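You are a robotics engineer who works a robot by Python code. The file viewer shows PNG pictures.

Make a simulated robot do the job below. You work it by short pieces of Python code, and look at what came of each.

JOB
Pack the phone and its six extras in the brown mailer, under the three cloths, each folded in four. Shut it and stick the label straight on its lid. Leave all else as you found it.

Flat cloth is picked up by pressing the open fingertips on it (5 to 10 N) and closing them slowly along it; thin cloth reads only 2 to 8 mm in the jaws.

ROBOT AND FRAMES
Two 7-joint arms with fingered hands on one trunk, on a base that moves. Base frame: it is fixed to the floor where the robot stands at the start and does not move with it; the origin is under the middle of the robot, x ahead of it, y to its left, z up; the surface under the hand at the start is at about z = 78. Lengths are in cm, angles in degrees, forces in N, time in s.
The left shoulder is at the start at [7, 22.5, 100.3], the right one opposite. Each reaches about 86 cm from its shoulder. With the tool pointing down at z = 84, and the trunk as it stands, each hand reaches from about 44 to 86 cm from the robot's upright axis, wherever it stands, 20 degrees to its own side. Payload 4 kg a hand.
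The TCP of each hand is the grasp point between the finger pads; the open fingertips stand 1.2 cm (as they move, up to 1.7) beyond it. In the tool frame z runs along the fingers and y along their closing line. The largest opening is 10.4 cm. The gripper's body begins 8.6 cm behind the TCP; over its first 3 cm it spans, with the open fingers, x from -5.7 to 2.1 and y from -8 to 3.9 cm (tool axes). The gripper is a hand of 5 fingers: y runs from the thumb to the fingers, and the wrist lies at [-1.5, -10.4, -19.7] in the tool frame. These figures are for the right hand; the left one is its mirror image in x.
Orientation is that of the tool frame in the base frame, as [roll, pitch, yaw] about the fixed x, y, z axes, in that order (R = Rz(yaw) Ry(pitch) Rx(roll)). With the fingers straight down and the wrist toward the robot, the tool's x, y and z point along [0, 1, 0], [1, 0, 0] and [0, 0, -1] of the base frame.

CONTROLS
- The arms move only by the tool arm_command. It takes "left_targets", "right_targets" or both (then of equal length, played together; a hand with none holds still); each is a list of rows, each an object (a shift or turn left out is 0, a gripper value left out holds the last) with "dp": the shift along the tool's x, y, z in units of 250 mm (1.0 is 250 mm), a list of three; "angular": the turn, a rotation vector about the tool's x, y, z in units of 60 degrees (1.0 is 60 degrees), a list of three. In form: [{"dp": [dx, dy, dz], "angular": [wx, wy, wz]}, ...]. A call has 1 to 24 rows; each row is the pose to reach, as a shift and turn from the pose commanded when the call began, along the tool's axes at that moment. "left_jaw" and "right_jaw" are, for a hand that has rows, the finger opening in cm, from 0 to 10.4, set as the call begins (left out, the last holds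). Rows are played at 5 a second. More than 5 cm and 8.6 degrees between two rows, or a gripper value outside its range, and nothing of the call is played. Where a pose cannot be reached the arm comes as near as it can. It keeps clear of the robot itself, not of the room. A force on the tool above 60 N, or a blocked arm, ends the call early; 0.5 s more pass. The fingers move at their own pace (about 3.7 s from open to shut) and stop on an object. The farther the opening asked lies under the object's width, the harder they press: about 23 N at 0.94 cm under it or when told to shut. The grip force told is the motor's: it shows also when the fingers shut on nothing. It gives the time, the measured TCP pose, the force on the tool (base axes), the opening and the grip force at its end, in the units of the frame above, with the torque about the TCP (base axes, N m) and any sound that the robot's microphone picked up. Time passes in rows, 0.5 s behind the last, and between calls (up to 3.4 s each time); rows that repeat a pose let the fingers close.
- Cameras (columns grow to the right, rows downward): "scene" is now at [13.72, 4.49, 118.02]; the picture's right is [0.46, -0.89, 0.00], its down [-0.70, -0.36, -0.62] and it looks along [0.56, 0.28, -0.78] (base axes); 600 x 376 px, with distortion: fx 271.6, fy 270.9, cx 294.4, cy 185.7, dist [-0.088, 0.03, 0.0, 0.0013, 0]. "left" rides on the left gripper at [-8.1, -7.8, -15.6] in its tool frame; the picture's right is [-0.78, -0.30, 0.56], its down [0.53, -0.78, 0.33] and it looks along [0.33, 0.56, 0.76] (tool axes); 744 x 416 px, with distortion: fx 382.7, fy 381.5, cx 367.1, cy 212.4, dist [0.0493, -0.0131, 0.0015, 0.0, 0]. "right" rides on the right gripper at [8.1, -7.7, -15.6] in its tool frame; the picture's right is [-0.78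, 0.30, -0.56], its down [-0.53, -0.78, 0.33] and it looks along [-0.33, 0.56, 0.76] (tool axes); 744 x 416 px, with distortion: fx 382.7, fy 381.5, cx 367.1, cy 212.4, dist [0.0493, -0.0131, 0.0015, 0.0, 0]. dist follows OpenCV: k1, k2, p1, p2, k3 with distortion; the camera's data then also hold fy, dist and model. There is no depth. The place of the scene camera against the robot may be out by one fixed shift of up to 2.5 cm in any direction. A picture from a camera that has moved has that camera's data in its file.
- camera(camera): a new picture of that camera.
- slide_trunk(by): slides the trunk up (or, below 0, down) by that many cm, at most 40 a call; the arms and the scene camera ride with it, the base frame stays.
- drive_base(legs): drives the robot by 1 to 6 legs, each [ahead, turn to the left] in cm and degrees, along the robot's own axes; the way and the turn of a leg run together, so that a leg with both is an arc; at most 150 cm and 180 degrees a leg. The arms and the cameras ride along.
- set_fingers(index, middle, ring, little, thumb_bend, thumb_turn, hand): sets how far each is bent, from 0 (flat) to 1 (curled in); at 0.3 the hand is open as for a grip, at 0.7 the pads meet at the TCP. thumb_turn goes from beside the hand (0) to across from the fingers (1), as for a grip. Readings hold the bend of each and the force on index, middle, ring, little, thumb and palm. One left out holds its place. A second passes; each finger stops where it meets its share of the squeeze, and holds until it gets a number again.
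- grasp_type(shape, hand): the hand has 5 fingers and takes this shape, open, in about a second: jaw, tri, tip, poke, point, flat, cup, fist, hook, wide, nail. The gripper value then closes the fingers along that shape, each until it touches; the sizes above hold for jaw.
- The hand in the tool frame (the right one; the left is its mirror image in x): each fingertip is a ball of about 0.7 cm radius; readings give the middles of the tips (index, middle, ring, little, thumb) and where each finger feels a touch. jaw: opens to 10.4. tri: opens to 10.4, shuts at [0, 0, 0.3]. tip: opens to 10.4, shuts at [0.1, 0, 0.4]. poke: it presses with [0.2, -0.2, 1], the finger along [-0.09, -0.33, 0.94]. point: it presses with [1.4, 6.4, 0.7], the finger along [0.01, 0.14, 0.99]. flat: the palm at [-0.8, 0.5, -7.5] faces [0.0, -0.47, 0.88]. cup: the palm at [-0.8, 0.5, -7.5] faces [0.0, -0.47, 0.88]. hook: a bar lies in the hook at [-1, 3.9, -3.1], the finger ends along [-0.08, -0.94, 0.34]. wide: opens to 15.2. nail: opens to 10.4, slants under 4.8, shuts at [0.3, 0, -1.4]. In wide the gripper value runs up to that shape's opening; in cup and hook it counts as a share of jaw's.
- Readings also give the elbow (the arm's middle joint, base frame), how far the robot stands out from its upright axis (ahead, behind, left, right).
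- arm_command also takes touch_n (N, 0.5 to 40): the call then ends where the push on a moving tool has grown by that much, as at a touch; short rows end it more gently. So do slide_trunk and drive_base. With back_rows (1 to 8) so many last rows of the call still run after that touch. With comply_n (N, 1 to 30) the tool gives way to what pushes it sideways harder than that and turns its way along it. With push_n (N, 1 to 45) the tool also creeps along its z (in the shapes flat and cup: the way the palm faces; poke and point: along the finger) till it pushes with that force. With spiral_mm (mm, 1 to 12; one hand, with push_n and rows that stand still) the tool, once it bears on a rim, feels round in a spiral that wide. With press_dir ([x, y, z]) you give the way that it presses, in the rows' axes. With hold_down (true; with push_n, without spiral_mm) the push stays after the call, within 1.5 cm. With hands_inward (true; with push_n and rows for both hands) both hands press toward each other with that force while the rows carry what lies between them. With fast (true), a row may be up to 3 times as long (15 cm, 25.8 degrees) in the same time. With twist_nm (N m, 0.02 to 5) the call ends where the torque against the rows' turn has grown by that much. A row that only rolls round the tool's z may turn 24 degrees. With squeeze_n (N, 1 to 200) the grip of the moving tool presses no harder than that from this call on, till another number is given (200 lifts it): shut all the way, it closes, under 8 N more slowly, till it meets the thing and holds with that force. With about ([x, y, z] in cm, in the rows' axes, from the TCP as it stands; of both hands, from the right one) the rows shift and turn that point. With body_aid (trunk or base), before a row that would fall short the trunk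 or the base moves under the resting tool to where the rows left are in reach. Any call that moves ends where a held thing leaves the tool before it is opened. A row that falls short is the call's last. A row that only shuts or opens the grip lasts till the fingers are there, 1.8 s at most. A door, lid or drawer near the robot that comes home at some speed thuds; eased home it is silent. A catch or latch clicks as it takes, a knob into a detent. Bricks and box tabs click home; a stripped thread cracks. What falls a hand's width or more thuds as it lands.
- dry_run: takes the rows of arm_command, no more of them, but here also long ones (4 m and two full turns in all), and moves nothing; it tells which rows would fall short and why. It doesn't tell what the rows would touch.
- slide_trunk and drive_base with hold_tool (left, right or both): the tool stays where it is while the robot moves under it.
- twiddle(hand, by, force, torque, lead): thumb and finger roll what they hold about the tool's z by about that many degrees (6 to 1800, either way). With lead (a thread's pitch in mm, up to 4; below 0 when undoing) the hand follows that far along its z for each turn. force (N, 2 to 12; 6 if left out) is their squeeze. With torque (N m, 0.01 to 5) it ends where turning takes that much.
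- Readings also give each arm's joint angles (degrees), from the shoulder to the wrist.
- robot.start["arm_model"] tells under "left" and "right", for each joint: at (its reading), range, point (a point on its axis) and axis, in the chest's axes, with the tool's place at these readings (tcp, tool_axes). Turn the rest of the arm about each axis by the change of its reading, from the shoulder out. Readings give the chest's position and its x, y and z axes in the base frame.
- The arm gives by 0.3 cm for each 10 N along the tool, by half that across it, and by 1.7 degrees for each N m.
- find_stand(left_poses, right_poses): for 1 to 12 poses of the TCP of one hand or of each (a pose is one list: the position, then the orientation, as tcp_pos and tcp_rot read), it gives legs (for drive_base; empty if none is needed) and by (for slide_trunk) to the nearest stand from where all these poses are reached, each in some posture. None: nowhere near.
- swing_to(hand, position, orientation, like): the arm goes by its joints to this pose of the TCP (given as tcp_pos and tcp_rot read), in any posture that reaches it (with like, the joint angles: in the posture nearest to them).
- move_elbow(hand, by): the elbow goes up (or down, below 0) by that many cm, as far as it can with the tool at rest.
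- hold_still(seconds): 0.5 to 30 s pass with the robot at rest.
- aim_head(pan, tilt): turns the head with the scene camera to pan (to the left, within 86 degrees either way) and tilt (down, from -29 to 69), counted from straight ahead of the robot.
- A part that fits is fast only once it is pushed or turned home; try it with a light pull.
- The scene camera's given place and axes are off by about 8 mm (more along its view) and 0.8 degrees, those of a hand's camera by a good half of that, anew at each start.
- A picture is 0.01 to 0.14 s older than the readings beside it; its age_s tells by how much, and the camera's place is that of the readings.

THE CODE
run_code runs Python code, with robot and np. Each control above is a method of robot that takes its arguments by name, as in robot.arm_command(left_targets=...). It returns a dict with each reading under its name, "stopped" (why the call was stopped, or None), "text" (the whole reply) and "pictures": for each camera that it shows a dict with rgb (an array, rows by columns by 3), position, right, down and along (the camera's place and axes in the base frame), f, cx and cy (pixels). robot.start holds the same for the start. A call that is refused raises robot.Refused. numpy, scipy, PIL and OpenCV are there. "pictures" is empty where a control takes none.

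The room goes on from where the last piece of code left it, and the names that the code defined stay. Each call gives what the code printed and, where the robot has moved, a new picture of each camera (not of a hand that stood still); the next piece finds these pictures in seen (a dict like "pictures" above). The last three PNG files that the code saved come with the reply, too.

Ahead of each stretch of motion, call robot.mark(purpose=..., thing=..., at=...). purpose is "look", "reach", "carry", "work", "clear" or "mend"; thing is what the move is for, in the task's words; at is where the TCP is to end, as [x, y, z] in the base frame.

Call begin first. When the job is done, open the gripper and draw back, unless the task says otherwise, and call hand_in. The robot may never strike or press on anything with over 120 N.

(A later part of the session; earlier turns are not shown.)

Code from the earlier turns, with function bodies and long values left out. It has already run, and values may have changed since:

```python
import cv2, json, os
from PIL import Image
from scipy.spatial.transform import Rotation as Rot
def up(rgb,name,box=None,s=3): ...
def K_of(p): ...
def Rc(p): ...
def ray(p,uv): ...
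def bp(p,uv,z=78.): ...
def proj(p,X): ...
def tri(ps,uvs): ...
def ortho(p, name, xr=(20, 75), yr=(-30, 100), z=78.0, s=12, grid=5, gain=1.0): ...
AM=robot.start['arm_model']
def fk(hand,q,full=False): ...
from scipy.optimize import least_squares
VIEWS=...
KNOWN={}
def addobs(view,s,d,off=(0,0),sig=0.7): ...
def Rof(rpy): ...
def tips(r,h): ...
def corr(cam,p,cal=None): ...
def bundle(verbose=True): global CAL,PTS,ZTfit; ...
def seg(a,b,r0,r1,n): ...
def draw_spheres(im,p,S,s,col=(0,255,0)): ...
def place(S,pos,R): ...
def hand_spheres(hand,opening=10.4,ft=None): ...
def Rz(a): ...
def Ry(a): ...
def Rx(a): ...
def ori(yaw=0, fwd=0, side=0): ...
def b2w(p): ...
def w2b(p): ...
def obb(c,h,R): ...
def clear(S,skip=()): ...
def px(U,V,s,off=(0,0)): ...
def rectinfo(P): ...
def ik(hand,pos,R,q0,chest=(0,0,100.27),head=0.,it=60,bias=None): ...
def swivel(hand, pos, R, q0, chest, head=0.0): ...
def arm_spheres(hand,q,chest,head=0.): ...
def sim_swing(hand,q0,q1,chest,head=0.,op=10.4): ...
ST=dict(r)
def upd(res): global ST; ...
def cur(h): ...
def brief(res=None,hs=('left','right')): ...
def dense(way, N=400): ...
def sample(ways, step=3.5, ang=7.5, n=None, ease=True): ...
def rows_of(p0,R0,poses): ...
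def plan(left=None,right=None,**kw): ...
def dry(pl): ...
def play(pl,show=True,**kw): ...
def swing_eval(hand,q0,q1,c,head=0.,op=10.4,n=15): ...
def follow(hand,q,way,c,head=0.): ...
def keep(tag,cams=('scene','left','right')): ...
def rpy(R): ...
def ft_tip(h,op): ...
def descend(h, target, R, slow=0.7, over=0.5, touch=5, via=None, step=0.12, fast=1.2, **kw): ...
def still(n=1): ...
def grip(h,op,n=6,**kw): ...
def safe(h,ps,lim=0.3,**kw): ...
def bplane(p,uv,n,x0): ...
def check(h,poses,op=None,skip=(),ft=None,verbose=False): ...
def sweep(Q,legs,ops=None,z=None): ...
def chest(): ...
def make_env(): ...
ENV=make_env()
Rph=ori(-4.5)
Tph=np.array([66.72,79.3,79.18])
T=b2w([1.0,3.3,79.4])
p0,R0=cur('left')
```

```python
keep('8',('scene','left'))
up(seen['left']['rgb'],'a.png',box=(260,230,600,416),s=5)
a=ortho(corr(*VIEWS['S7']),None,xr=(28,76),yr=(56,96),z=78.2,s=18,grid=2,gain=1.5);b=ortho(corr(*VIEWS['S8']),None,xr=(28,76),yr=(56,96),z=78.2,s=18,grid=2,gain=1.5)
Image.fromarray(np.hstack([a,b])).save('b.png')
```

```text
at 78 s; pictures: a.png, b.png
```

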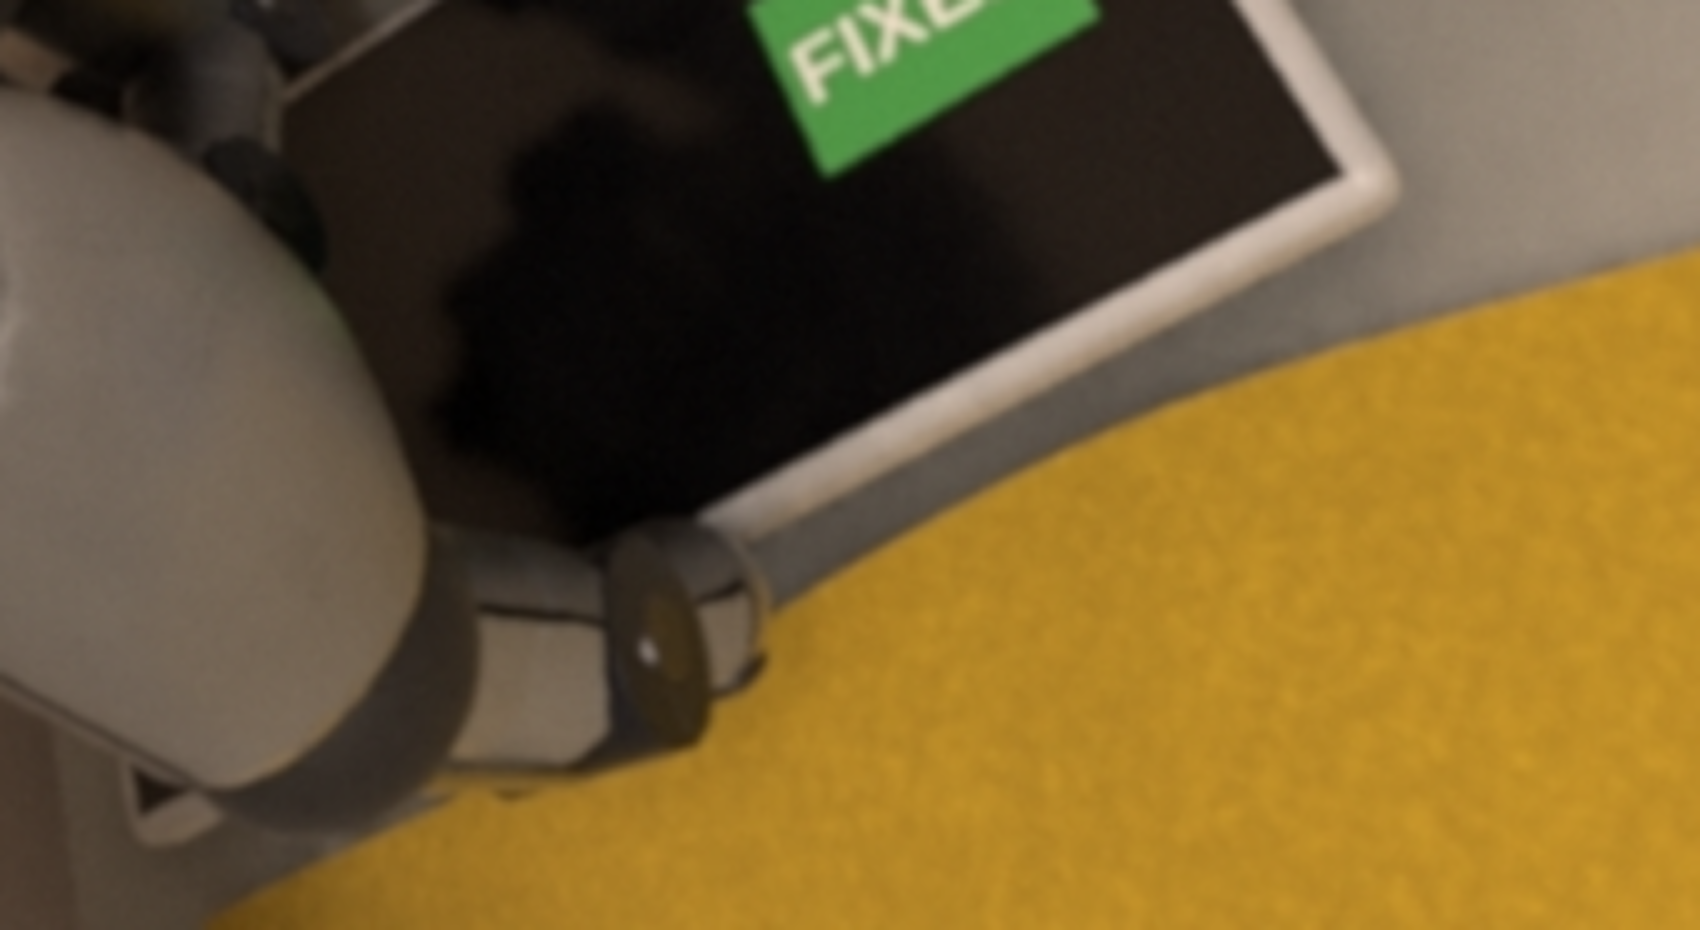

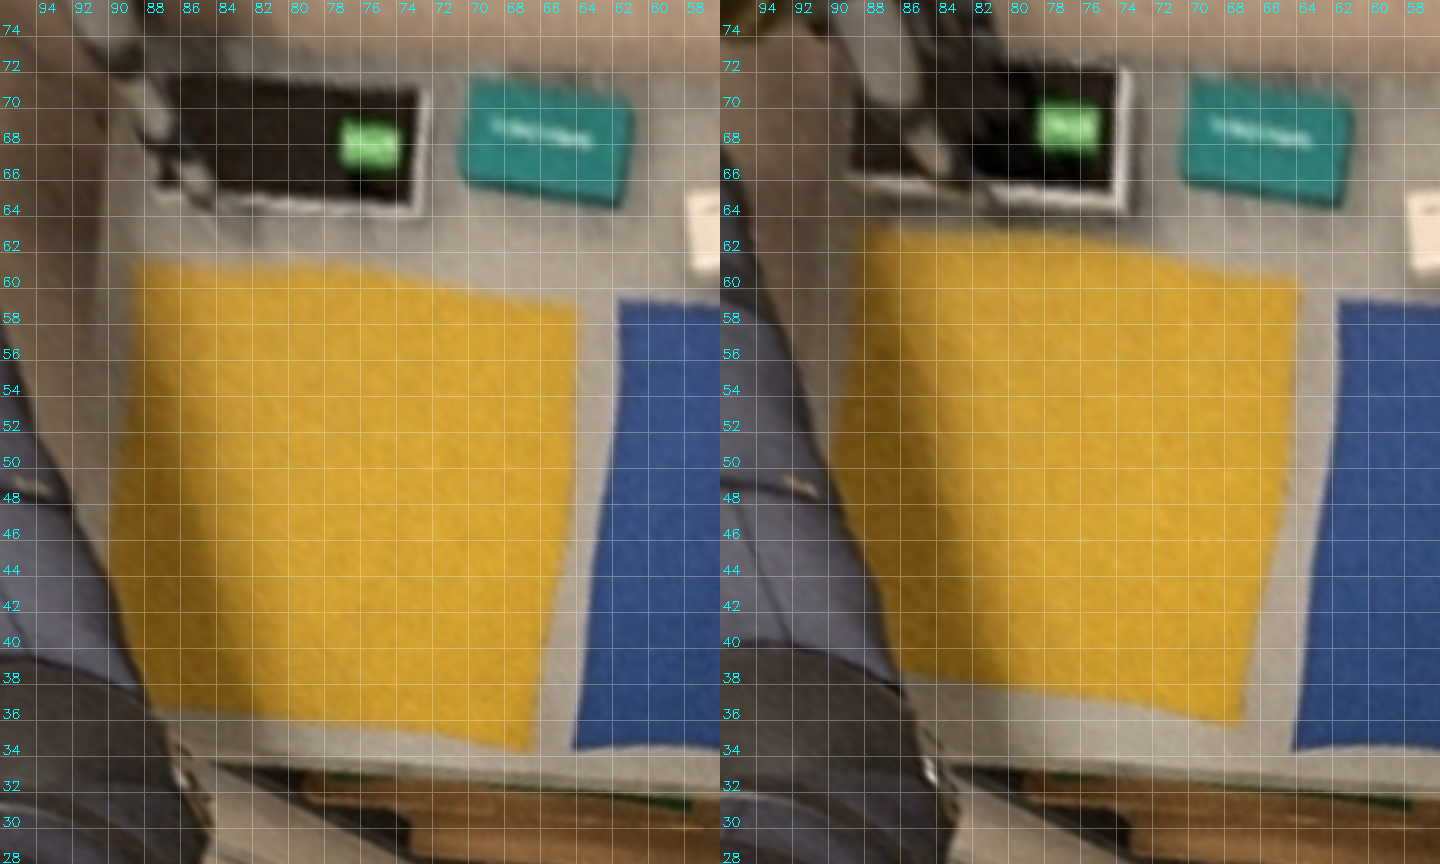

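```python
def held_check(ps,half,off=(0,0.3,0.6),Rrel=np.eye(3)):
    g=np.array([[x,y,0] for x in np.linspace(-half[0],half[0],7) for y in np.linspace(-half[1],half[1],4)])@Rrel.T+off
    S=np.c_[g,np.full(len(g),0.4)]
    w=min(clear(place(S,p,R),('table',))+(i,) for i,(p,R) in enumerate(ps));print('held',w);return w[0]
Rp=ori(20.4);T=b2w([0.7,3.3,79.4])
pl=plan(left=[([60,75,85],ori(-4)),([45,58,90.5],ori(0,0)),([39,42,91],ori(8,0)),([41.5,28,90.5],ori(18)),(T+[0,0,9],Rp),(T+[0,0,1.2],Rp)],step=3.3)
safe('left',pl['left'],ft=ft_tip('left',6.6));assert held_check(pl['left'],(7.0,3.2))>0.3;dry(pl)
print(clear(place(hand_spheres('left',ft=ft_tip('left',8.2)),T,Rp),('table',)))
```

```text
left 26 rows; hand (1.58, 'back', 19, 24) arm (4.85, 'front', 16, 25) ikerr 1.85 q [  31.  -18.  -57.   78.  -20. -102.   76.] elbow [22. 48. 92.]
Traceback (most recent call last):
  File "code42", line 8, in <module>
    safe('left',pl['left'],ft=ft_tip('left',6.6));assert held_check(pl['left'],(7.0,3.2))>0.3;dry(pl)
    ~~~~^^^^^^^^^^^^^^^^^^^^^^^^^^^^^^^^^^^^^^^^^
  File "code20", line 3, in safe
    a,b,e=check(h,ps,**kw); assert a>lim and b>lim and e<0.3,'unsafe'
                                   ^^^^^^^^^^^^^^^^^^^^^^^^^
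AssertionError: unsafe
at 78 s; pictures: none, as the robot has not moved
```

```python
check('left',pl['left'][8:],ft=ft_tip('left',6.6),verbose=True);d=dry(pl)
def ik_sw(hand,pos,R,c,hd,phi,q0=None):
    # posture whose elbow sits at swivel angle phi (0 = straight down, + = outward)
    sg=1 if hand=='left' else -1
    sh=np.array(c)+Rz(hd)@[7,22.5*sg,0];W=np.array(pos)+R@[1.5*sg,-10.44,-19.72]
    a=W-sh;L=np.linalg.norm(a);a/=L
    dn=np.array([0,0,-1.]);dn-=a*(dn@a);dn/=np.linalg.norm(dn);out=np.cross(dn,a)*-sg
    x=(33.06**2-31.07**2+L*L)/(2*L);rr=np.sqrt(max(33.06**2-x*x,0))
    E=sh+a*x+rr*(dn*np.cos(np.radians(phi))+out*np.sin(np.radians(phi)))
    Rb=Rz(hd);rg=np.array(AM[hand]['range'])
    def f(q):
        P,Tt,pts,_=fk(hand,q,True)
        return np.r_[Rb@P+c-pos,20*Rot.from_matrix(R@(Rb@Tt).T).as_rotvec(),0.1*(Rb@pts[3]+c-E)]
    s=least_squares(f,q0 if q0 is not None else [30,15,-20,90,10,-60,0],bounds=(rg[:,0],rg[:,1]))
    return s.x,round(np.linalg.norm(s.fun[:6]),2),E
c,hd=chest()
for dz in (0,10):
  for z in (0,10):
    print(dz,z,[(phi,ik_sw('left',T+[0,0,z],Rp,np.array(c)+[0,0,dz],hd,phi)[0].round().astype(int).tolist()) for phi in (-30,0,30,60,90)])
```

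```text
0 [47.84 62.43 89.9 ] (15.58, 'wingL5', 56, 0) (15.58, 'wingL5', 17, 0) [ 14.  24.  -3. 125.  20. -99.  17.] 0.0
1 [46.07 59.84 90.33] (14.52, 'wingL5', 56, 1) (14.52, 'wingL5', 17, 1) [  13.   21.   -6.  129.   16. -102.   20.] 0.0
2 [44.51 57.1  90.55] (13.71, 'wingL5', 56, 2) (13.71, 'wingL5', 17, 2) [  13.   19.  -11.  133.   11. -105.   23.] 0.0
3 [43.01 54.32 90.7 ] (12.22, 'wingL5', 16, 3) (13.39, 'wingL5', 17, 3) [  14.   16.  -16.  135.    6. -109.   27.] 0.0
4 [41.59 51.5  90.81] (9.84, 'wingL5', 16, 4) (13.61, 'wingL5', 17, 4) [  14.   13.  -22.  136.   -0. -112.   30.] 0.0
5 [40.36 48.59 90.91] (7.63, 'wingL5', 17, 5) (13.3, 'wingL5', 16, 5) [  12.    4.  -25.  136.  -12. -112.   26.] 0.85
6 [39.44 45.57 90.97] (5.36, 'wingL5', 19, 6) (12.46, 'wingL5', 16, 6) [   8.   -7.  -28.  135.  -25. -112.   20.] 0.06
7 [39.01 42.44 91.  ] (3.32, 'wingL5', 19, 7) (11.81, 'wingL5', 16, 7) [   8.  -11.  -33.  132.  -31. -112.   23.] 0.02
8 [39.12 39.28 90.98] (2.39, 'wingL5', 19, 8) (11.35, 'wingL5', 16, 8) [   9.  -14.  -37.  127.  -36. -112.   27.] 0.0
9 [39.5  36.14 90.92] (2.99, 'wingL4', 19, 9) (11.4, 'wingL5', 16, 9) [  10.  -18.  -40.  121.  -40. -112.   32.] 0.0
10 [40.09 33.04 90.81] (3.38, 'sideL', 23, 10) (11.64, 'wingL2', 16, 10) [  13.  -20.  -43.  115.  -41. -112.   38.] 0.02
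11 [40.87 29.98 90.64] (2.85, 'sideL', 55, 11) (11.65, 'lid', 16, 11) [  17.  -20.  -45.  108.  -40. -112.   45.] 1.07
12 [41.98 27.04 90.38] (3.55, 'front', 55, 12) (11.56, 'lid', 16, 12) [  23.  -20.  -48.  100.  -36. -112.   53.] 1.85
13 [43.88 24.61 89.73] (2.72, 'lid', 19, 13) (10.66, 'lid', 16, 13) [  30.  -20.  -50.   91.  -28. -112.   62.] 1.46
14 [45.51 22.94 88.03] (1.78, 'lid', 19, 14) (9.74, 'lid', 16, 14) [  36.  -20.  -54.   84.  -19. -112.   71.] 0.07
15 [45.51 22.94 84.87] (1.78, 'lid', 19, 15) (8.93, 'front', 16, 15) [  34.  -19.  -55.   81.  -20. -108.   73.] 0.0
16 [45.51 22.94 81.71] (1.58, 'back', 19, 16) (5.89, 'front', 16, 16) [  32.  -18.  -56.   79.  -20. -104.   75.] 0.0
17 [45.51 22.94 80.6 ] (1.58, 'back', 19, 17) (4.85, 'front', 16, 17) [  31.  -18.  -57.   78.  -20. -102.   76.] 0.02
left 18 rows; hand (1.58, 'back', 19, 16) arm (4.85, 'front', 16, 17) ikerr 1.85 q [  31.  -18.  -57.   78.  -20. -102.   76.] elbow [22. 48. 92.]
dry: every row is in reach
left fingertips at the last pose, as now bent (base frame): [[49.3, 24.5, 80.3], [44.6, 23.8, 86.5], [43.9, 25.2, 87.1], [43.5, 26.3, 87.6], [41.9, 21.8, 80.3]]
0 0 [(-30, [22, -23, -47, 77, -34, -96, 67]), (0, [23, -23, -47, 76, -33, -96, 68]), (30, [37, -14, -65, 76, -9, -102, 84]), (60, [55, -9, -86, 76, 18, -101, 103]), (90, [73, -11, -107, 76, 43, -91, 120])]
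0 10 [(-30, [33, -23, -50, 85, -26, -112, 65]), (0, [34, -23, -50, 85, -25, -112, 65]), (30, [43, -17, -59, 84, -9, -115, 77]), (60, [62, -10, -79, 84, 23, -112, 100]), (90, [82, -9, -98, 84, 50, -100, 117])]
10 0 [(-30, [19, -23, -45, 61, -37, -80, 76]), (0, [20, -23, -46, 61, -36, -81, 77]), (30, [33, -15, -69, 61, -12, -87, 91]), (60, [48, -12, -91, 61, 13, -87, 106]), (90, [63, -15, -114, 61, 38, -80, 120])]
10 10 [(-30, [22, -23, -47, 77, -34, -96, 67]), (0, [23, -23, -47, 76, -33, -96, 68]), (30, [37, -14, -65, 76, -9, -102, 84]), (60, [55, -9, -86, 76, 18, -101, 103]), (90, [73, -11, -107, 76, 43, -91, 120])]
at 78 s; pictures: scene
```

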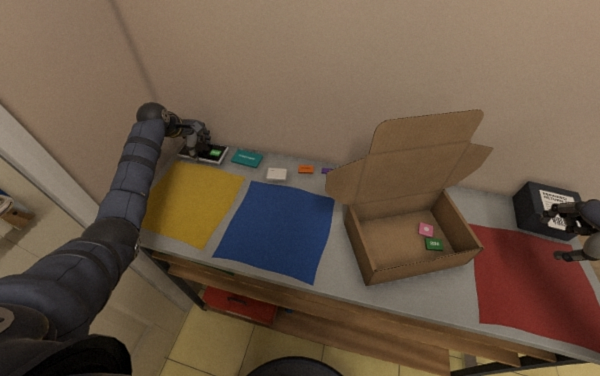

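```python
pl=plan(left=[([60,75,85],ori(-8,4)),([46,58,90.5],ori(-15,14)),([40,42,91],ori(-8,20)),([42,28,90.5],ori(12,18)),(T+[0,0,9],ori(20.4,14)),(T+[0,0,4.5],ori(20.4,6)),(T+[0,0,1.2],Rp)],step=3.7)
safe('left',pl['left'],ft=ft_tip('left',6.6));assert held_check(pl['left'],(7.0,3.2))>0.3;dry(pl)
play(pl)
```

```text
left 23 rows; hand (1.58, 'back', 19, 22) arm (4.85, 'front', 16, 22) ikerr 1.11 q [  28.  -20.  -53.   77.  -25. -101.   72.] elbow [21. 47. 92.]
Traceback (most recent call last):
  File "code44", line 3, in <module>
    safe('left',pl['left'],ft=ft_tip('left',6.6));assert held_check(pl['left'],(7.0,3.2))>0.3;dry(pl)
    ~~~~^^^^^^^^^^^^^^^^^^^^^^^^^^^^^^^^^^^^^^^^^
  File "code20", line 3, in safe
    a,b,e=check(h,ps,**kw); assert a>lim and b>lim and e<0.3,'unsafe'
                                   ^^^^^^^^^^^^^^^^^^^^^^^^^
AssertionError: unsafe
at 78 s; pictures: none, as the robot has not moved
```

```python
def check_from(h,ps,q0,**kw):
    global ST
    old=ST;ST=dict(ST);ST[h+'_joint angles']=q0
    try: return check(h,ps,**kw)
    finally: ST=old
p0,R0=cur('left')
for phi in (30,45,60):
    q,e,E=ik_sw('left',p0,R0,np.array(c),hd,phi);print(phi,q.round(),E.round())
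    check_from('left',pl['left'],q,ft=ft_tip('left',6.6))
```

```text
30 [ 38.  32.  -6.  61.  37. -63. -13.] [25. 76. 97.]
left 23 rows; hand (1.58, 'back', 19, 22) arm (4.85, 'front', 16, 22) ikerr 1.11 q [  28.  -20.  -53.   77.  -25. -101.   72.] elbow [21. 47. 92.]
45 [ 40.  39. -20.  61.  47. -58.  -7.] [25. 80. 99.]
left 23 rows; hand (1.58, 'back', 19, 22) arm (3.83, 'handle', 5, 5) ikerr 1.11 q [  28.  -20.  -53.   77.  -25. -101.   72.] elbow [21. 47. 92.]
60 [ 45.  45. -36.  61.  56. -52.  -1.] [ 25.  82. 102.]
left 23 rows; hand (1.58, 'back', 19, 22) arm (-0.54, 'handle', 5, 6) ikerr 1.11 q [  28.  -20.  -53.   77.  -25. -101.   72.] elbow [21. 47. 92.]
at 78 s; pictures: none, as the robot has not moved
```

```python
def ik(hand,pos,R,q0,chest=(0,0,100.27),head=0.,it=60,bias=None):
    Rb=Rz(head); p=Rb.T@(np.array(pos,float)-np.array(chest)); Rt=Rb.T@R
    q=np.array(q0,float); rg=np.array(AM[hand]['range']); lo=rg[:,0]+2;hi=rg[:,1]-2
    for k in range(it):
        P,T_,pts,axs=fk(hand,q,True)
        e=np.r_[p-P,20*Rot.from_matrix(Rt@T_.T).as_rotvec()]
        if np.linalg.norm(e)<0.02 and (bias is None or k>25): break
        J=np.r_[np.cross(axs,P-pts).T,20*axs.T];act=np.ones(7)
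        for _ in range(3):
            Ja=J*act;Ji=Ja.T@np.linalg.inv(Ja@Ja.T+0.3*np.eye(6));dq=Ji@e
            if bias is not None and k<=25: dq+=act*((np.eye(7)-Ji@Ja)@np.radians(np.array(bias)-q))*0.3
            bad=((q<=lo+1e-6)&(dq<0))|((q>=hi-1e-6)&(dq>0))
            if not bad.any(): break
            act[bad]=0
        dq=np.degrees(dq); dq*=min(1,15/(np.abs(dq).max()+1e-9)); q=np.clip(q+dq,lo,hi)
    P,T_,pts,axs=fk(hand,q,True)
    return q,round(float(np.linalg.norm(np.r_[p-P,20*Rot.from_matrix(Rt@T_.T).as_rotvec()])),2),pts[3]@Rb.T+np.array(chest)
safe('left',pl['left'],ft=ft_tip('left',6.6));assert held_check(pl['left'],(7.0,3.2))>0.3
d=dry(pl);assert 'every row is in reach' in d['text']
play(pl)
```

```text
left 23 rows; hand (1.58, 'back', 19, 22) arm (4.85, 'front', 16, 22) ikerr 0.21 q [  27.  -21.  -51.   77.  -28. -100.   70.] elbow [20. 46. 92.]
held (0.8, 'sideL', 24, 21)
dry: every row is in reach
left fingertips at the last pose, as now bent (base frame): [[49.3, 24.5, 80.3], [44.6, 23.8, 86.5], [43.9, 25.2, 87.1], [43.5, 26.3, 87.6], [41.9, 21.8, 80.3]]
t 82.8 stopped: stopped in row 11 (left hand): the held thing left the tool; the commanded pose is now the measured one | base [-2.69, 38.01, -2.6] chest [-2.3, 38.02, 118.29]
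  left [44.36, 55.2, 90.74] [164.5, -0.1, 75.4] F [1.0, 0.4, 0.1] open 1.68 grip 0.0 tip ff [0.1, 0.0, 0.0, 0.0, 0.1, 0.0] q [63.2, 68.4, -88.3, 138.3, 14.5, -61.4, 77.1] el [19.8, 89.5, 112.0]
  >> ["left joints allow a turn about the tool's z of: [40.0, -90.0]", 'stopped in row 11 (left hand): the held thing left the tool; the commanded pose is now the measured one']
at 83 s; pictures: scene, left
```

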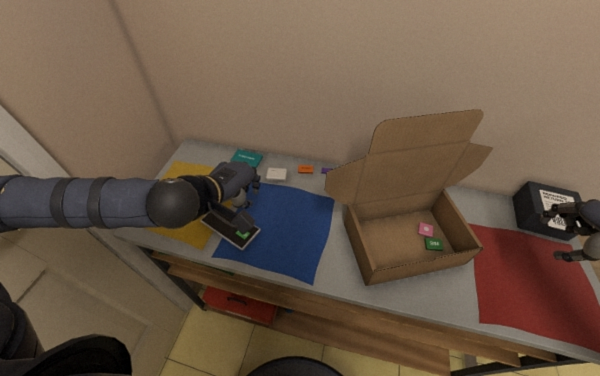

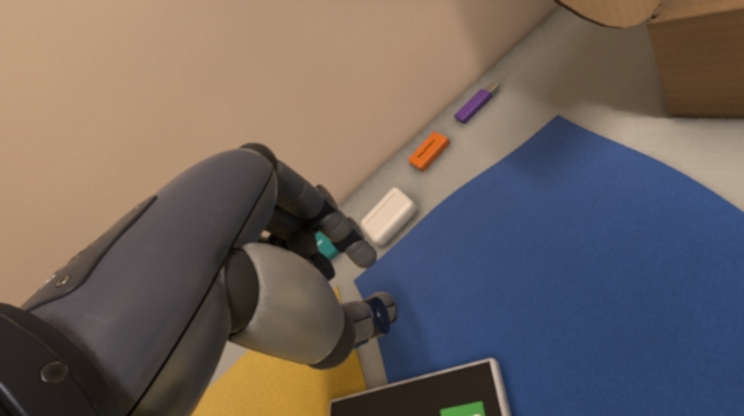

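```python
print(ST['text'])
keep('9',('scene','left'))
ortho(corr(*VIEWS['S9']),'a.png',xr=(28,62),yr=(44,80),z=79.1,s=32,grid=2,gain=1.6)
ortho(corr(*VIEWS['L9']),'b.png',xr=(28,62),yr=(44,80),z=79.1,s=32,grid=2,gain=1.3)
up(VIEWS['L8'][1]['rgb'],'c.png',box=(280,130,560,400),s=4)
```

```text
t: 82.8
left_tcp_pos: [44.36, 55.2, 90.74]
left_tcp_rot: [164.5, -0.1, 75.4]
left_contact_force: [1.0, 0.4, 0.1]
left_torque: [-0.1, -0.03, 0.04]
left_opening: 1.68
left_finger_force: 0.0
left_shape: tip
left_bend: [0.62, 0.93, 0.96, 0.97, 0.65, 1.0]
left_finger forces: [0.1, 0.0, 0.0, 0.0, 0.1, 0.0]
left_fingertips: [[0.04, 1.58, 0.4], [0.91, -0.42, -4.87], [2.47, -0.77, -5.74], [3.57, -0.84, -6.38], [0.01, -1.52, 0.28]]
left_joint angles: [63.2, 68.4, -88.3, 138.3, 14.5, -61.4, 77.1]
left_elbow: [19.8, 89.5, 112.0]
right_tcp_pos: [42.04, -3.05, 94.98]
right_tcp_rot: [164.9, -0.1, 100.0]
right_contact_force: [1.1, 0.3, 0.1]
right_torque: [-0.04, 0.11, 0.08]
right_opening: 5.04
right_finger_force: 0.0
right_shape: tip
right_bend: [0.5, 0.93, 0.95, 0.96, 0.51, 1.0]
right_finger forces: [0.0, 0.0, 0.1, 0.0, 0.1, 0.0]
right_fingertips: [[-0.05, 3.23, 0.45], [-0.86, -0.38, -4.68], [-2.48, -0.66, -5.47], [-3.63, -0.91, -6.25], [-0.03, -3.5, 0.28]]
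right_joint angles: [-28.9, 66.6, 28.9, 124.5, 62.9, -48.3, 11.3]
right_elbow: [-2.4, -15.1, 106.7]
left joints allow a turn about the tool's z of: [40.0, -90.0]
trunk travel left (down, up): [-67.8, 26.2]
robot x, y, heading: [-2.69, 38.01, -2.6]
stands out: [51.0, 27.0, 59.0, 61.0]
chest position: [-2.3, 38.02, 118.29]
chest axes: [[0.9987, -0.0501, -0.0005], [0.0501, 0.9987, 0.0007], [0.0005, -0.0007, 1.0]]
head pan, tilt: [14.0, 50.1]
stopped in row 11 (left hand): the held thing left the tool; the commanded pose is now the measured one
at 83 s; pictures: a.png, b.png, c.png
```

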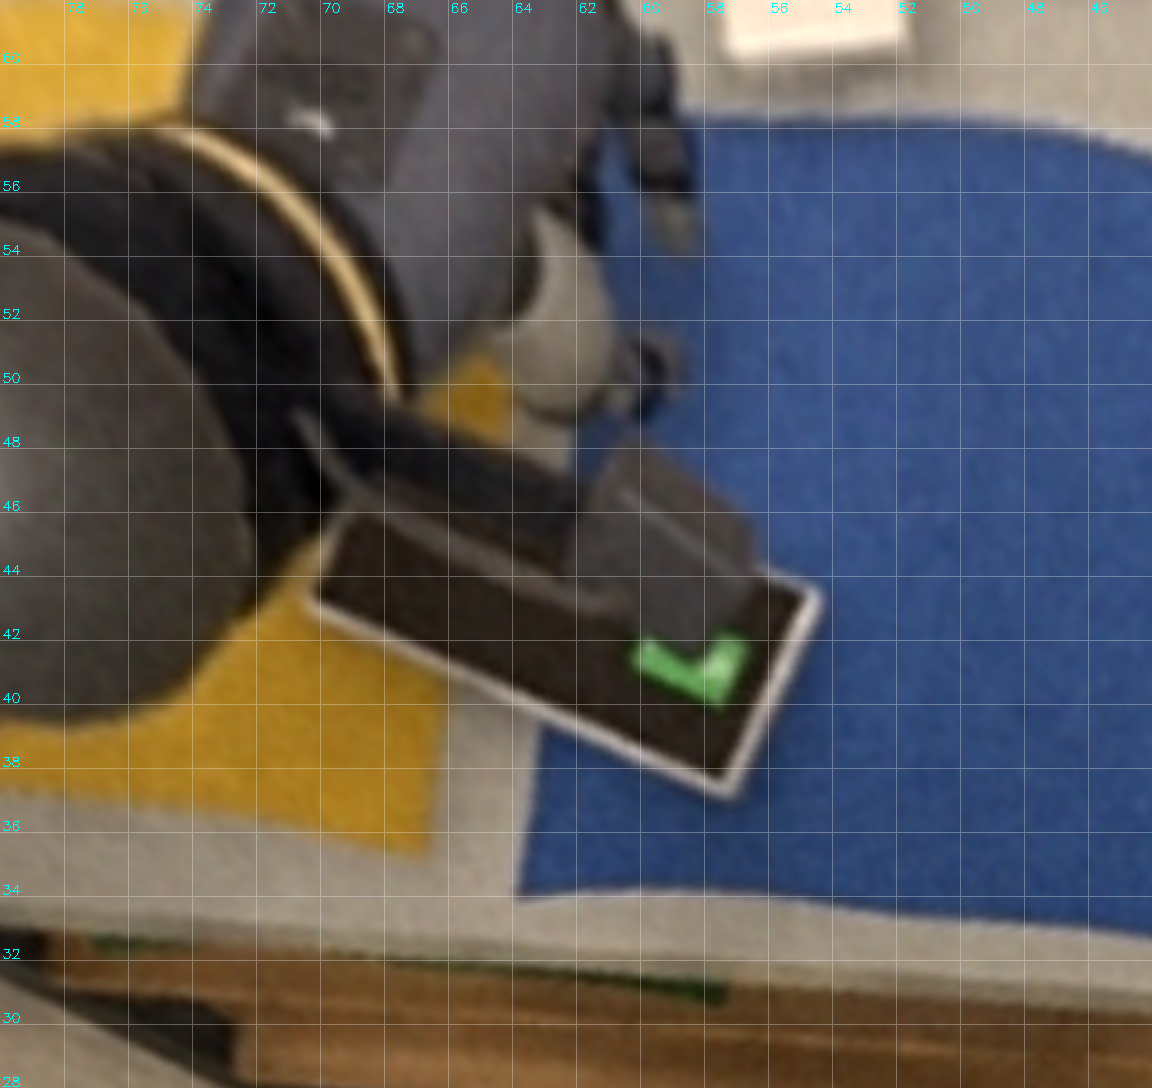

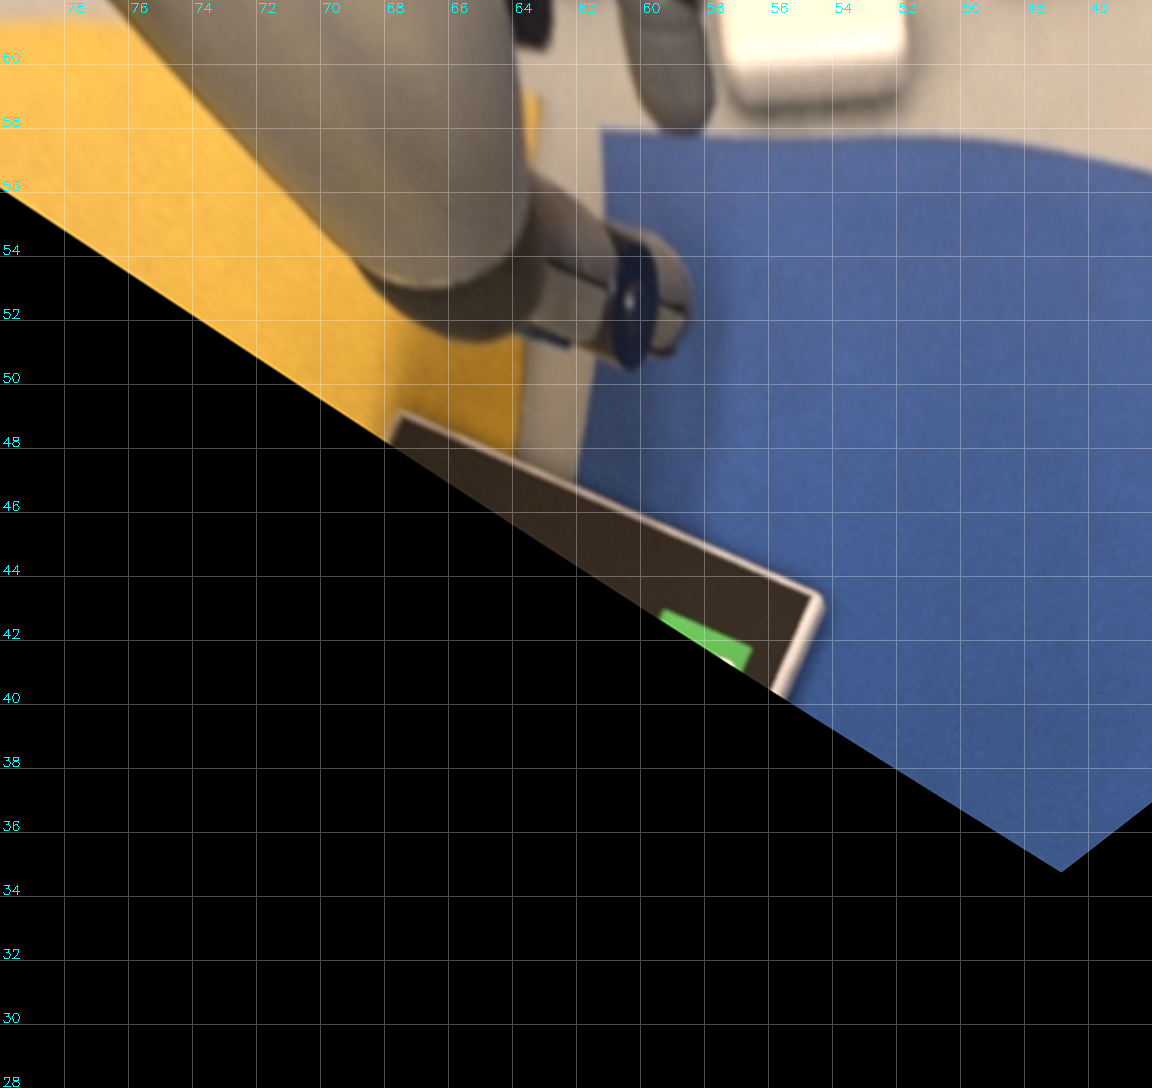

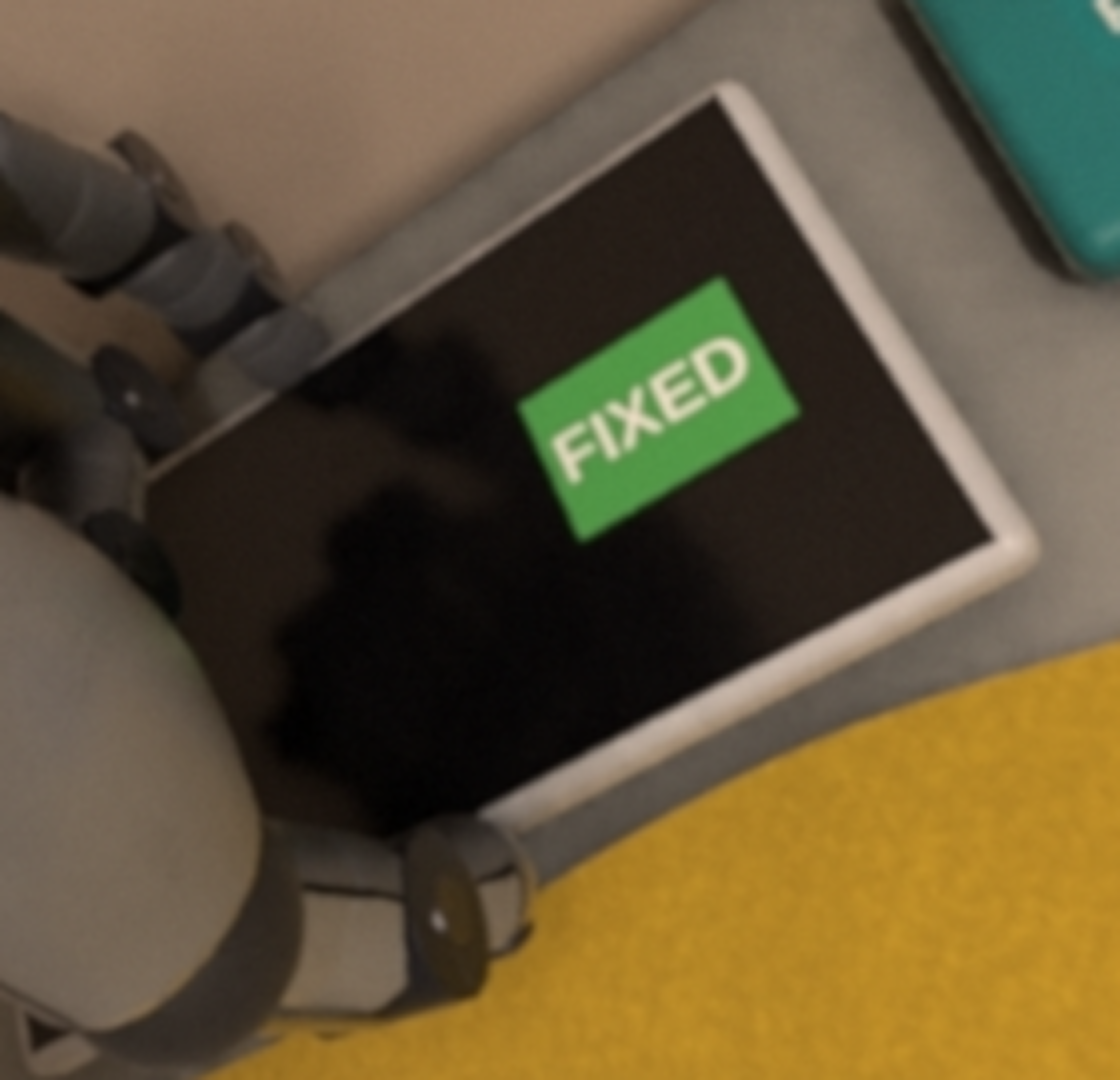

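```python
def elbow_worst(h,ps):
    c,hd=chest();sg=1 if h=='left' else -1;sh=np.array(c)+Rz(hd)@[7,22.5*sg,0];w=(1e9,)
    others=[k for k in ENV if k not in('wallL','handle','wall')]
    for i,(p,R) in enumerate(ps):
        W=p+R@[1.5*sg,-10.44,-19.72];a=W-sh;L=np.linalg.norm(a);a/=L
        dn=np.array([0,0,-1.]);dn-=a*(dn@a);dn/=np.linalg.norm(dn);out=np.cross(dn,a)*-sg
        x=(33.06**2-31.07**2+L*L)/(2*L);rr=np.sqrt(max(33.06**2-x*x,0));ph=np.radians(np.arange(-30,136,15))[:,None]
        E=sh+a*x+rr*(dn*np.cos(ph)+out*np.sin(ph))
        w=min(w,clear(np.c_[E,np.full(len(E),5.)],others)+(i,round(L,1)))
    print('worst elbow',w);return w[0]
def ft_tri(h,op):
    a=ft_tip('right',op);a[0,0]=0.7;a[1]=a[0]+[-1.6,0,0]
    return a*[-1,1,1] if h=='left' else a
Rg=ori(-23.7);C=np.array([43.25,62.4,79.2])
robot.mark(purpose="mend",thing="phone",at=C.tolist())
pl=plan(left=[(C+[0,-1,7],ori(-21,4)),(C+[0,0,3.2],Rg)],step=2)
safe('left',pl['left'],ft=ft_tri('left',9));elbow_worst('left',pl['left']+[(C,Rg)]);dry(pl)
upd(robot.grasp_type(shape='tri',hand='left'))
play(pl,left_jaw=8.2);print(ST['left_fingertips'])
```

```text
left 8 rows; hand (13.07, 'wingL5', 19, 0) arm (2.16, 'wallL', 5, 4) ikerr 0 q [ 64.  75. -95. 124.  37. -41.  50.] elbow [ 17.  91. 114.]
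worst elbow (-0.44, 'handle', 7, 2, np.float64(28.3))
dry: every row is in reach
left fingertips at the last pose, as now bent (base frame): [[44.6, 61.7, 82.0], [43.2, 63.4, 87.1], [43.6, 65.0, 88.0], [43.9, 66.1, 88.6], [42.0, 63.0, 82.1]]
t 86.0 stopped: None | base [-2.69, 38.01, -2.6] chest [-2.34, 38.09, 118.28]
  left [43.26, 62.31, 82.43] [179.9, 0.0, 66.2] F [0.5, -0.3, 0.7] open 8.45 grip 0.0 tri ff [0.0, 0.1, 0.0, 0.1, 0.1, 0.0] q [62.8, 74.7, -93.0, 123.9, 37.5, -41.7, 49.8] el [16.8, 91.0, 113.3]
  >> ["left joints allow a turn about the tool's z of: [20.0, -130.0]"]
[[-0.8, 4.86, 0.34], [0.94, 4.74, 0.41], [2.47, -0.67, -5.52], [3.69, -0.83, -6.25], [-0.06, -4.92, 0.28]]
at 86 s; pictures: scene, left
```

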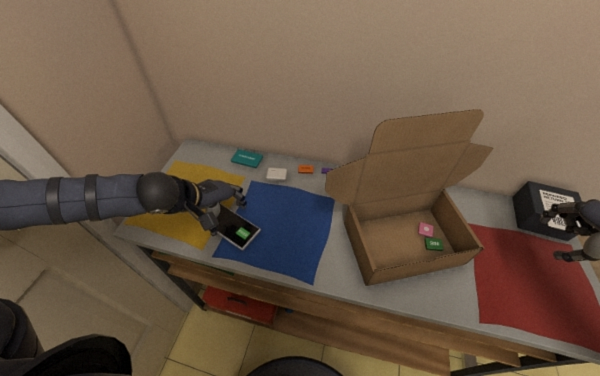

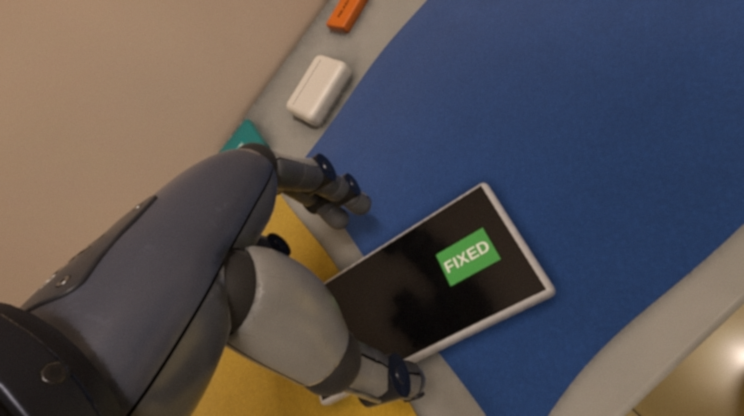

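```python
keep('10',('left',))
p=corr(*VIEWS['L10']);print(bp(p,[(484,184),(553,290),(323,403),(468,256)],79.0))
print('white',rectinfo(bp(p,[(286,108),(318,55),(346,63),(315,119)],79.7)))
print('white tri',tri([corr(*VIEWS[v]) for v in ('L10','L6','S6','L9')],[(317,86),px(573,680,6,(300,130)),px(932,390,8,(160,125)),(386,212)]))
descend('left',C+[0,0,-.1],Rg,slow=0.7,over=0.5,step=.15,fast=1.3)
print(tips(ST,'left')[[0,1,4]])
grip('left',0,n=6,squeeze_n=10);print(ST['left_fingertips'],tips(ST,'left')[[0,1,4]])
```

```text
[[43.27 54.56 79.  ]
 [37.21 57.15 79.  ]
 [42.96 70.18 79.  ]
 [41.41 58.26 79.  ]]
white {'c': array([61.05, 54.69, 79.7 ]), 'la': np.float64(5.25), 'ya': np.float64(-82.3), 'lb': np.float64(4.24), 'yb': np.float64(7.2)}
white tri (array([62.07, 54.49, 79.25]), [0.2687177797134384, 0.1737285365620587, 0.1909210571568234, 0.014096170651583624])
t 89.3 stopped: stopped in row 11 (left hand): the force on the tool changed by as much as was asked; the commanded pose now lies on the row's line, as far along as the tool got | base [-2.69, 38.01, -2.6] chest [-2.38, 38.06, 118.28]
  left [43.25, 62.36, 79.15] [179.5, 0.1, 66.1] F [-0.5, -0.2, 2.1] open 8.45 grip 0.0 tri ff [0.0, 0.0, 0.0, 0.0, 0.1, 0.0] q [57.9, 72.5, -93.2, 120.3, 30.9, -38.2, 53.3] el [17.3, 90.6, 111.9]
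  >> ["left joints allow a turn about the tool's z of: [20.0, -130.0]", "stopped in row 11 (left hand): the force on the tool changed by as much as was asked; the commanded pose now lies on the row's line, as far along as the tool got"]
[[47.37 59.66 78.85]
 [47.97 61.3  78.78]
 [38.73 64.3  78.83]]
t 91.6 stopped: None | base [-2.69, 38.01, -2.6] chest [-2.36, 38.08, 118.28]
  left [43.26, 62.46, 79.16] [179.9, -0.1, 66.7] F [0.5, -0.1, 3.4] open 6.65 grip 10.2 tri ff [4.3, 4.5, 0.0, 0.1, 8.9, 0.0] q [58.1, 72.4, -93.2, 120.4, 31.2, -39.1, 53.5] el [17.3, 90.5, 111.9]
  >> ['left_mean force: [0.41, -0.31, 2.97]', 'left_touch: [[-0.85, 3.48, 0.43], [0.87, 3.56, 0.33], -, -, [0.04, -3.67, 0.27]]', 'right_mean force: [1.47, 0.54, -1.35]', "left joints allow a turn about the tool's z of: [20.0, -130.0]"]
[[-0.86, 4.05, 0.4], [0.91, 3.98, 0.45], [2.43, -0.61, -6.39], [3.79, -0.6, -7.0], [0.04, -4.0, 0.25]] [[46.64 60.07 78.77]
 [47.28 61.72 78.72]
 [39.6  64.08 78.9 ]]
at 92 s; pictures: scene, left
```

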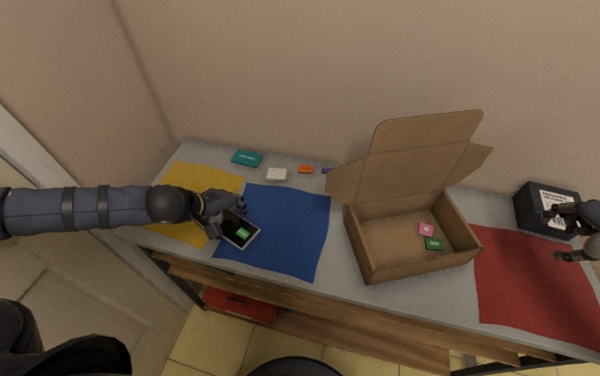

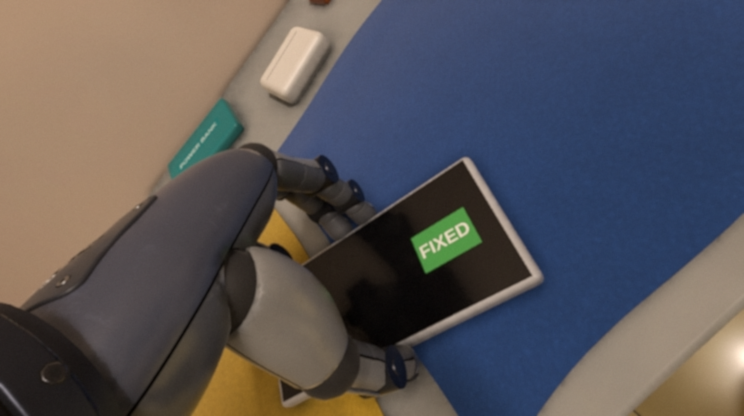

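```python
keep('11',('left',))
def rbox_pts(c,h,r,yaw,z0):
    # rounded box: corner-sphere samples
    u=np.array([[np.cos(a)*np.cos(b),np.sin(a)*np.cos(b),np.sin(b)] for a in np.linspace(0,2*np.pi,12,endpoint=False) for b in np.linspace(-np.pi/2,np.pi/2,7)])
    cs=np.array([[sx*(h[0]-r),sy*(h[1]-r),z] for sx in(-1,1) for sy in(-1,1) for z in (r,h[2]-r)])
    return (cs[:,None]+u[None]*r).reshape(-1,3)@Rz(yaw).T+[c[0],c[1],z0]
def show_box(vs,c,h,r,yaw,z0=78.0,name='a.png',s=9,w=90):
    ims=[]
    for v in vs:
        p=corr(*VIEWS[v]);uv=proj(p,rbox_pts(c,h,r,yaw,z0));m=uv.mean(0).astype(int);x0=max(m[0]-w//2,0);y0=max(m[1]-w//2,0)
        im=np.zeros((w,w,3),np.uint8);cr=p['rgb'][y0:y0+w,x0:x0+w];im[:cr.shape[0],:cr.shape[1]]=cr
        im=cv2.resize(np.clip(im*1.3,0,255).astype(np.uint8),None,fx=s,fy=s,interpolation=cv2.INTER_CUBIC)
        hull=cv2.convexHull((((uv-[x0,y0])+.5)*s).astype(np.int32));cv2.polylines(im,[hull],True,(255,0,0),1);ims.append(im)
    rows=[np.hstack(ims[i:i+3]) for i in range(0,len(ims),3)]
    Image.fromarray(np.vstack(rows)).save(name)
show_box(['L11','L10','L9','L6','L1','S6'],(61.9,54.6),(2.25,2.75,1.5),0.45,6.8,s=6)
```

```text
at 92 s; pictures: a.png
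```

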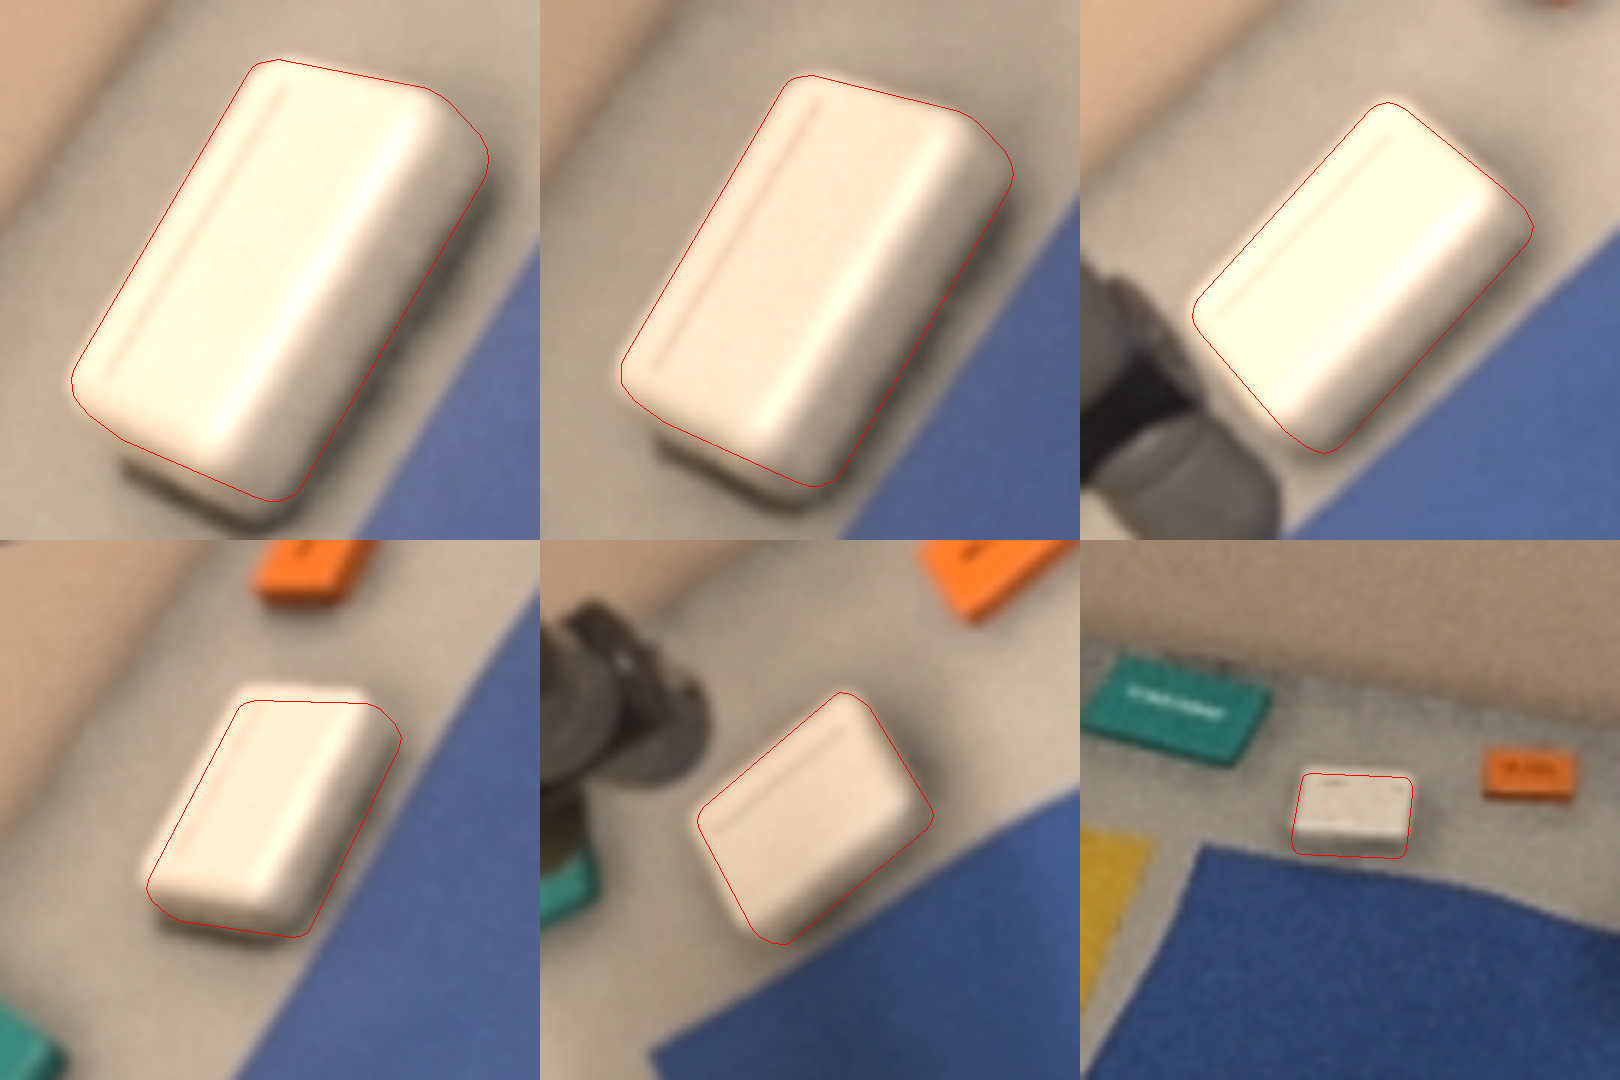

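```python
Rw=ori(0);W=np.array([61.9,54.6,79.16+1.4])
robot.mark(purpose="mend",thing="phone",at=W.tolist())
p0,R0=cur('left')
pl=plan(left=[(p0+[0,0,1.5],R0),(p0+[5,-2,2.6],ori(-16)),(W+[-4,1,1.2],ori(-3)),(W+[0,0,.8],Rw)],step=2.5)
safe('left',pl['left'],ft=ft_tri('left',7));dry(pl)
play(pl);print(ST['left_fingertips'])
```

```text
left 11 rows; hand (3.77, 'wall', 27, 10) arm (2.75, 'wallL', 5, 0) ikerr 0.01 q [ 67.  40. -86.  88.  39. -58.  65.] elbow [ 31.  79. 108.]
dry: every row is in reach
left fingertips at the last pose, as now bent (base frame): [[65.8, 53.6, 80.8], [65.8, 55.4, 80.8], [61.3, 57.0, 87.6], [61.3, 58.2, 88.2], [57.7, 54.5, 80.9]]
t 94.2 stopped: None | base [-2.69, 38.01, -2.6] chest [-2.31, 38.1, 118.29]
  left [61.85, 54.49, 81.21] [-179.6, 0.0, 89.6] F [-1.7, 0.5, -1.8] open 6.65 grip 9.7 tri ff [4.2, 5.2, 0.1, 0.0, 9.4, 0.0] q [66.1, 39.8, -85.1, 87.3, 39.1, -58.4, 63.5] el [31.1, 78.6, 107.7]
  >> ['left_touch: [[-0.91, 3.54, 0.38], [0.85, 3.53, 0.5], -, -, [-0.03, -3.53, 0.3]]', "left joints allow a turn about the tool's z of: [110.0, -110.0]"]
[[-0.86, 4.05, 0.4], [0.91, 3.98, 0.45], [2.49, -0.5, -6.53], [3.79, -0.6, -7.0], [0.01, -4.23, 0.27]]
at 94 s; pictures: scene, left
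```

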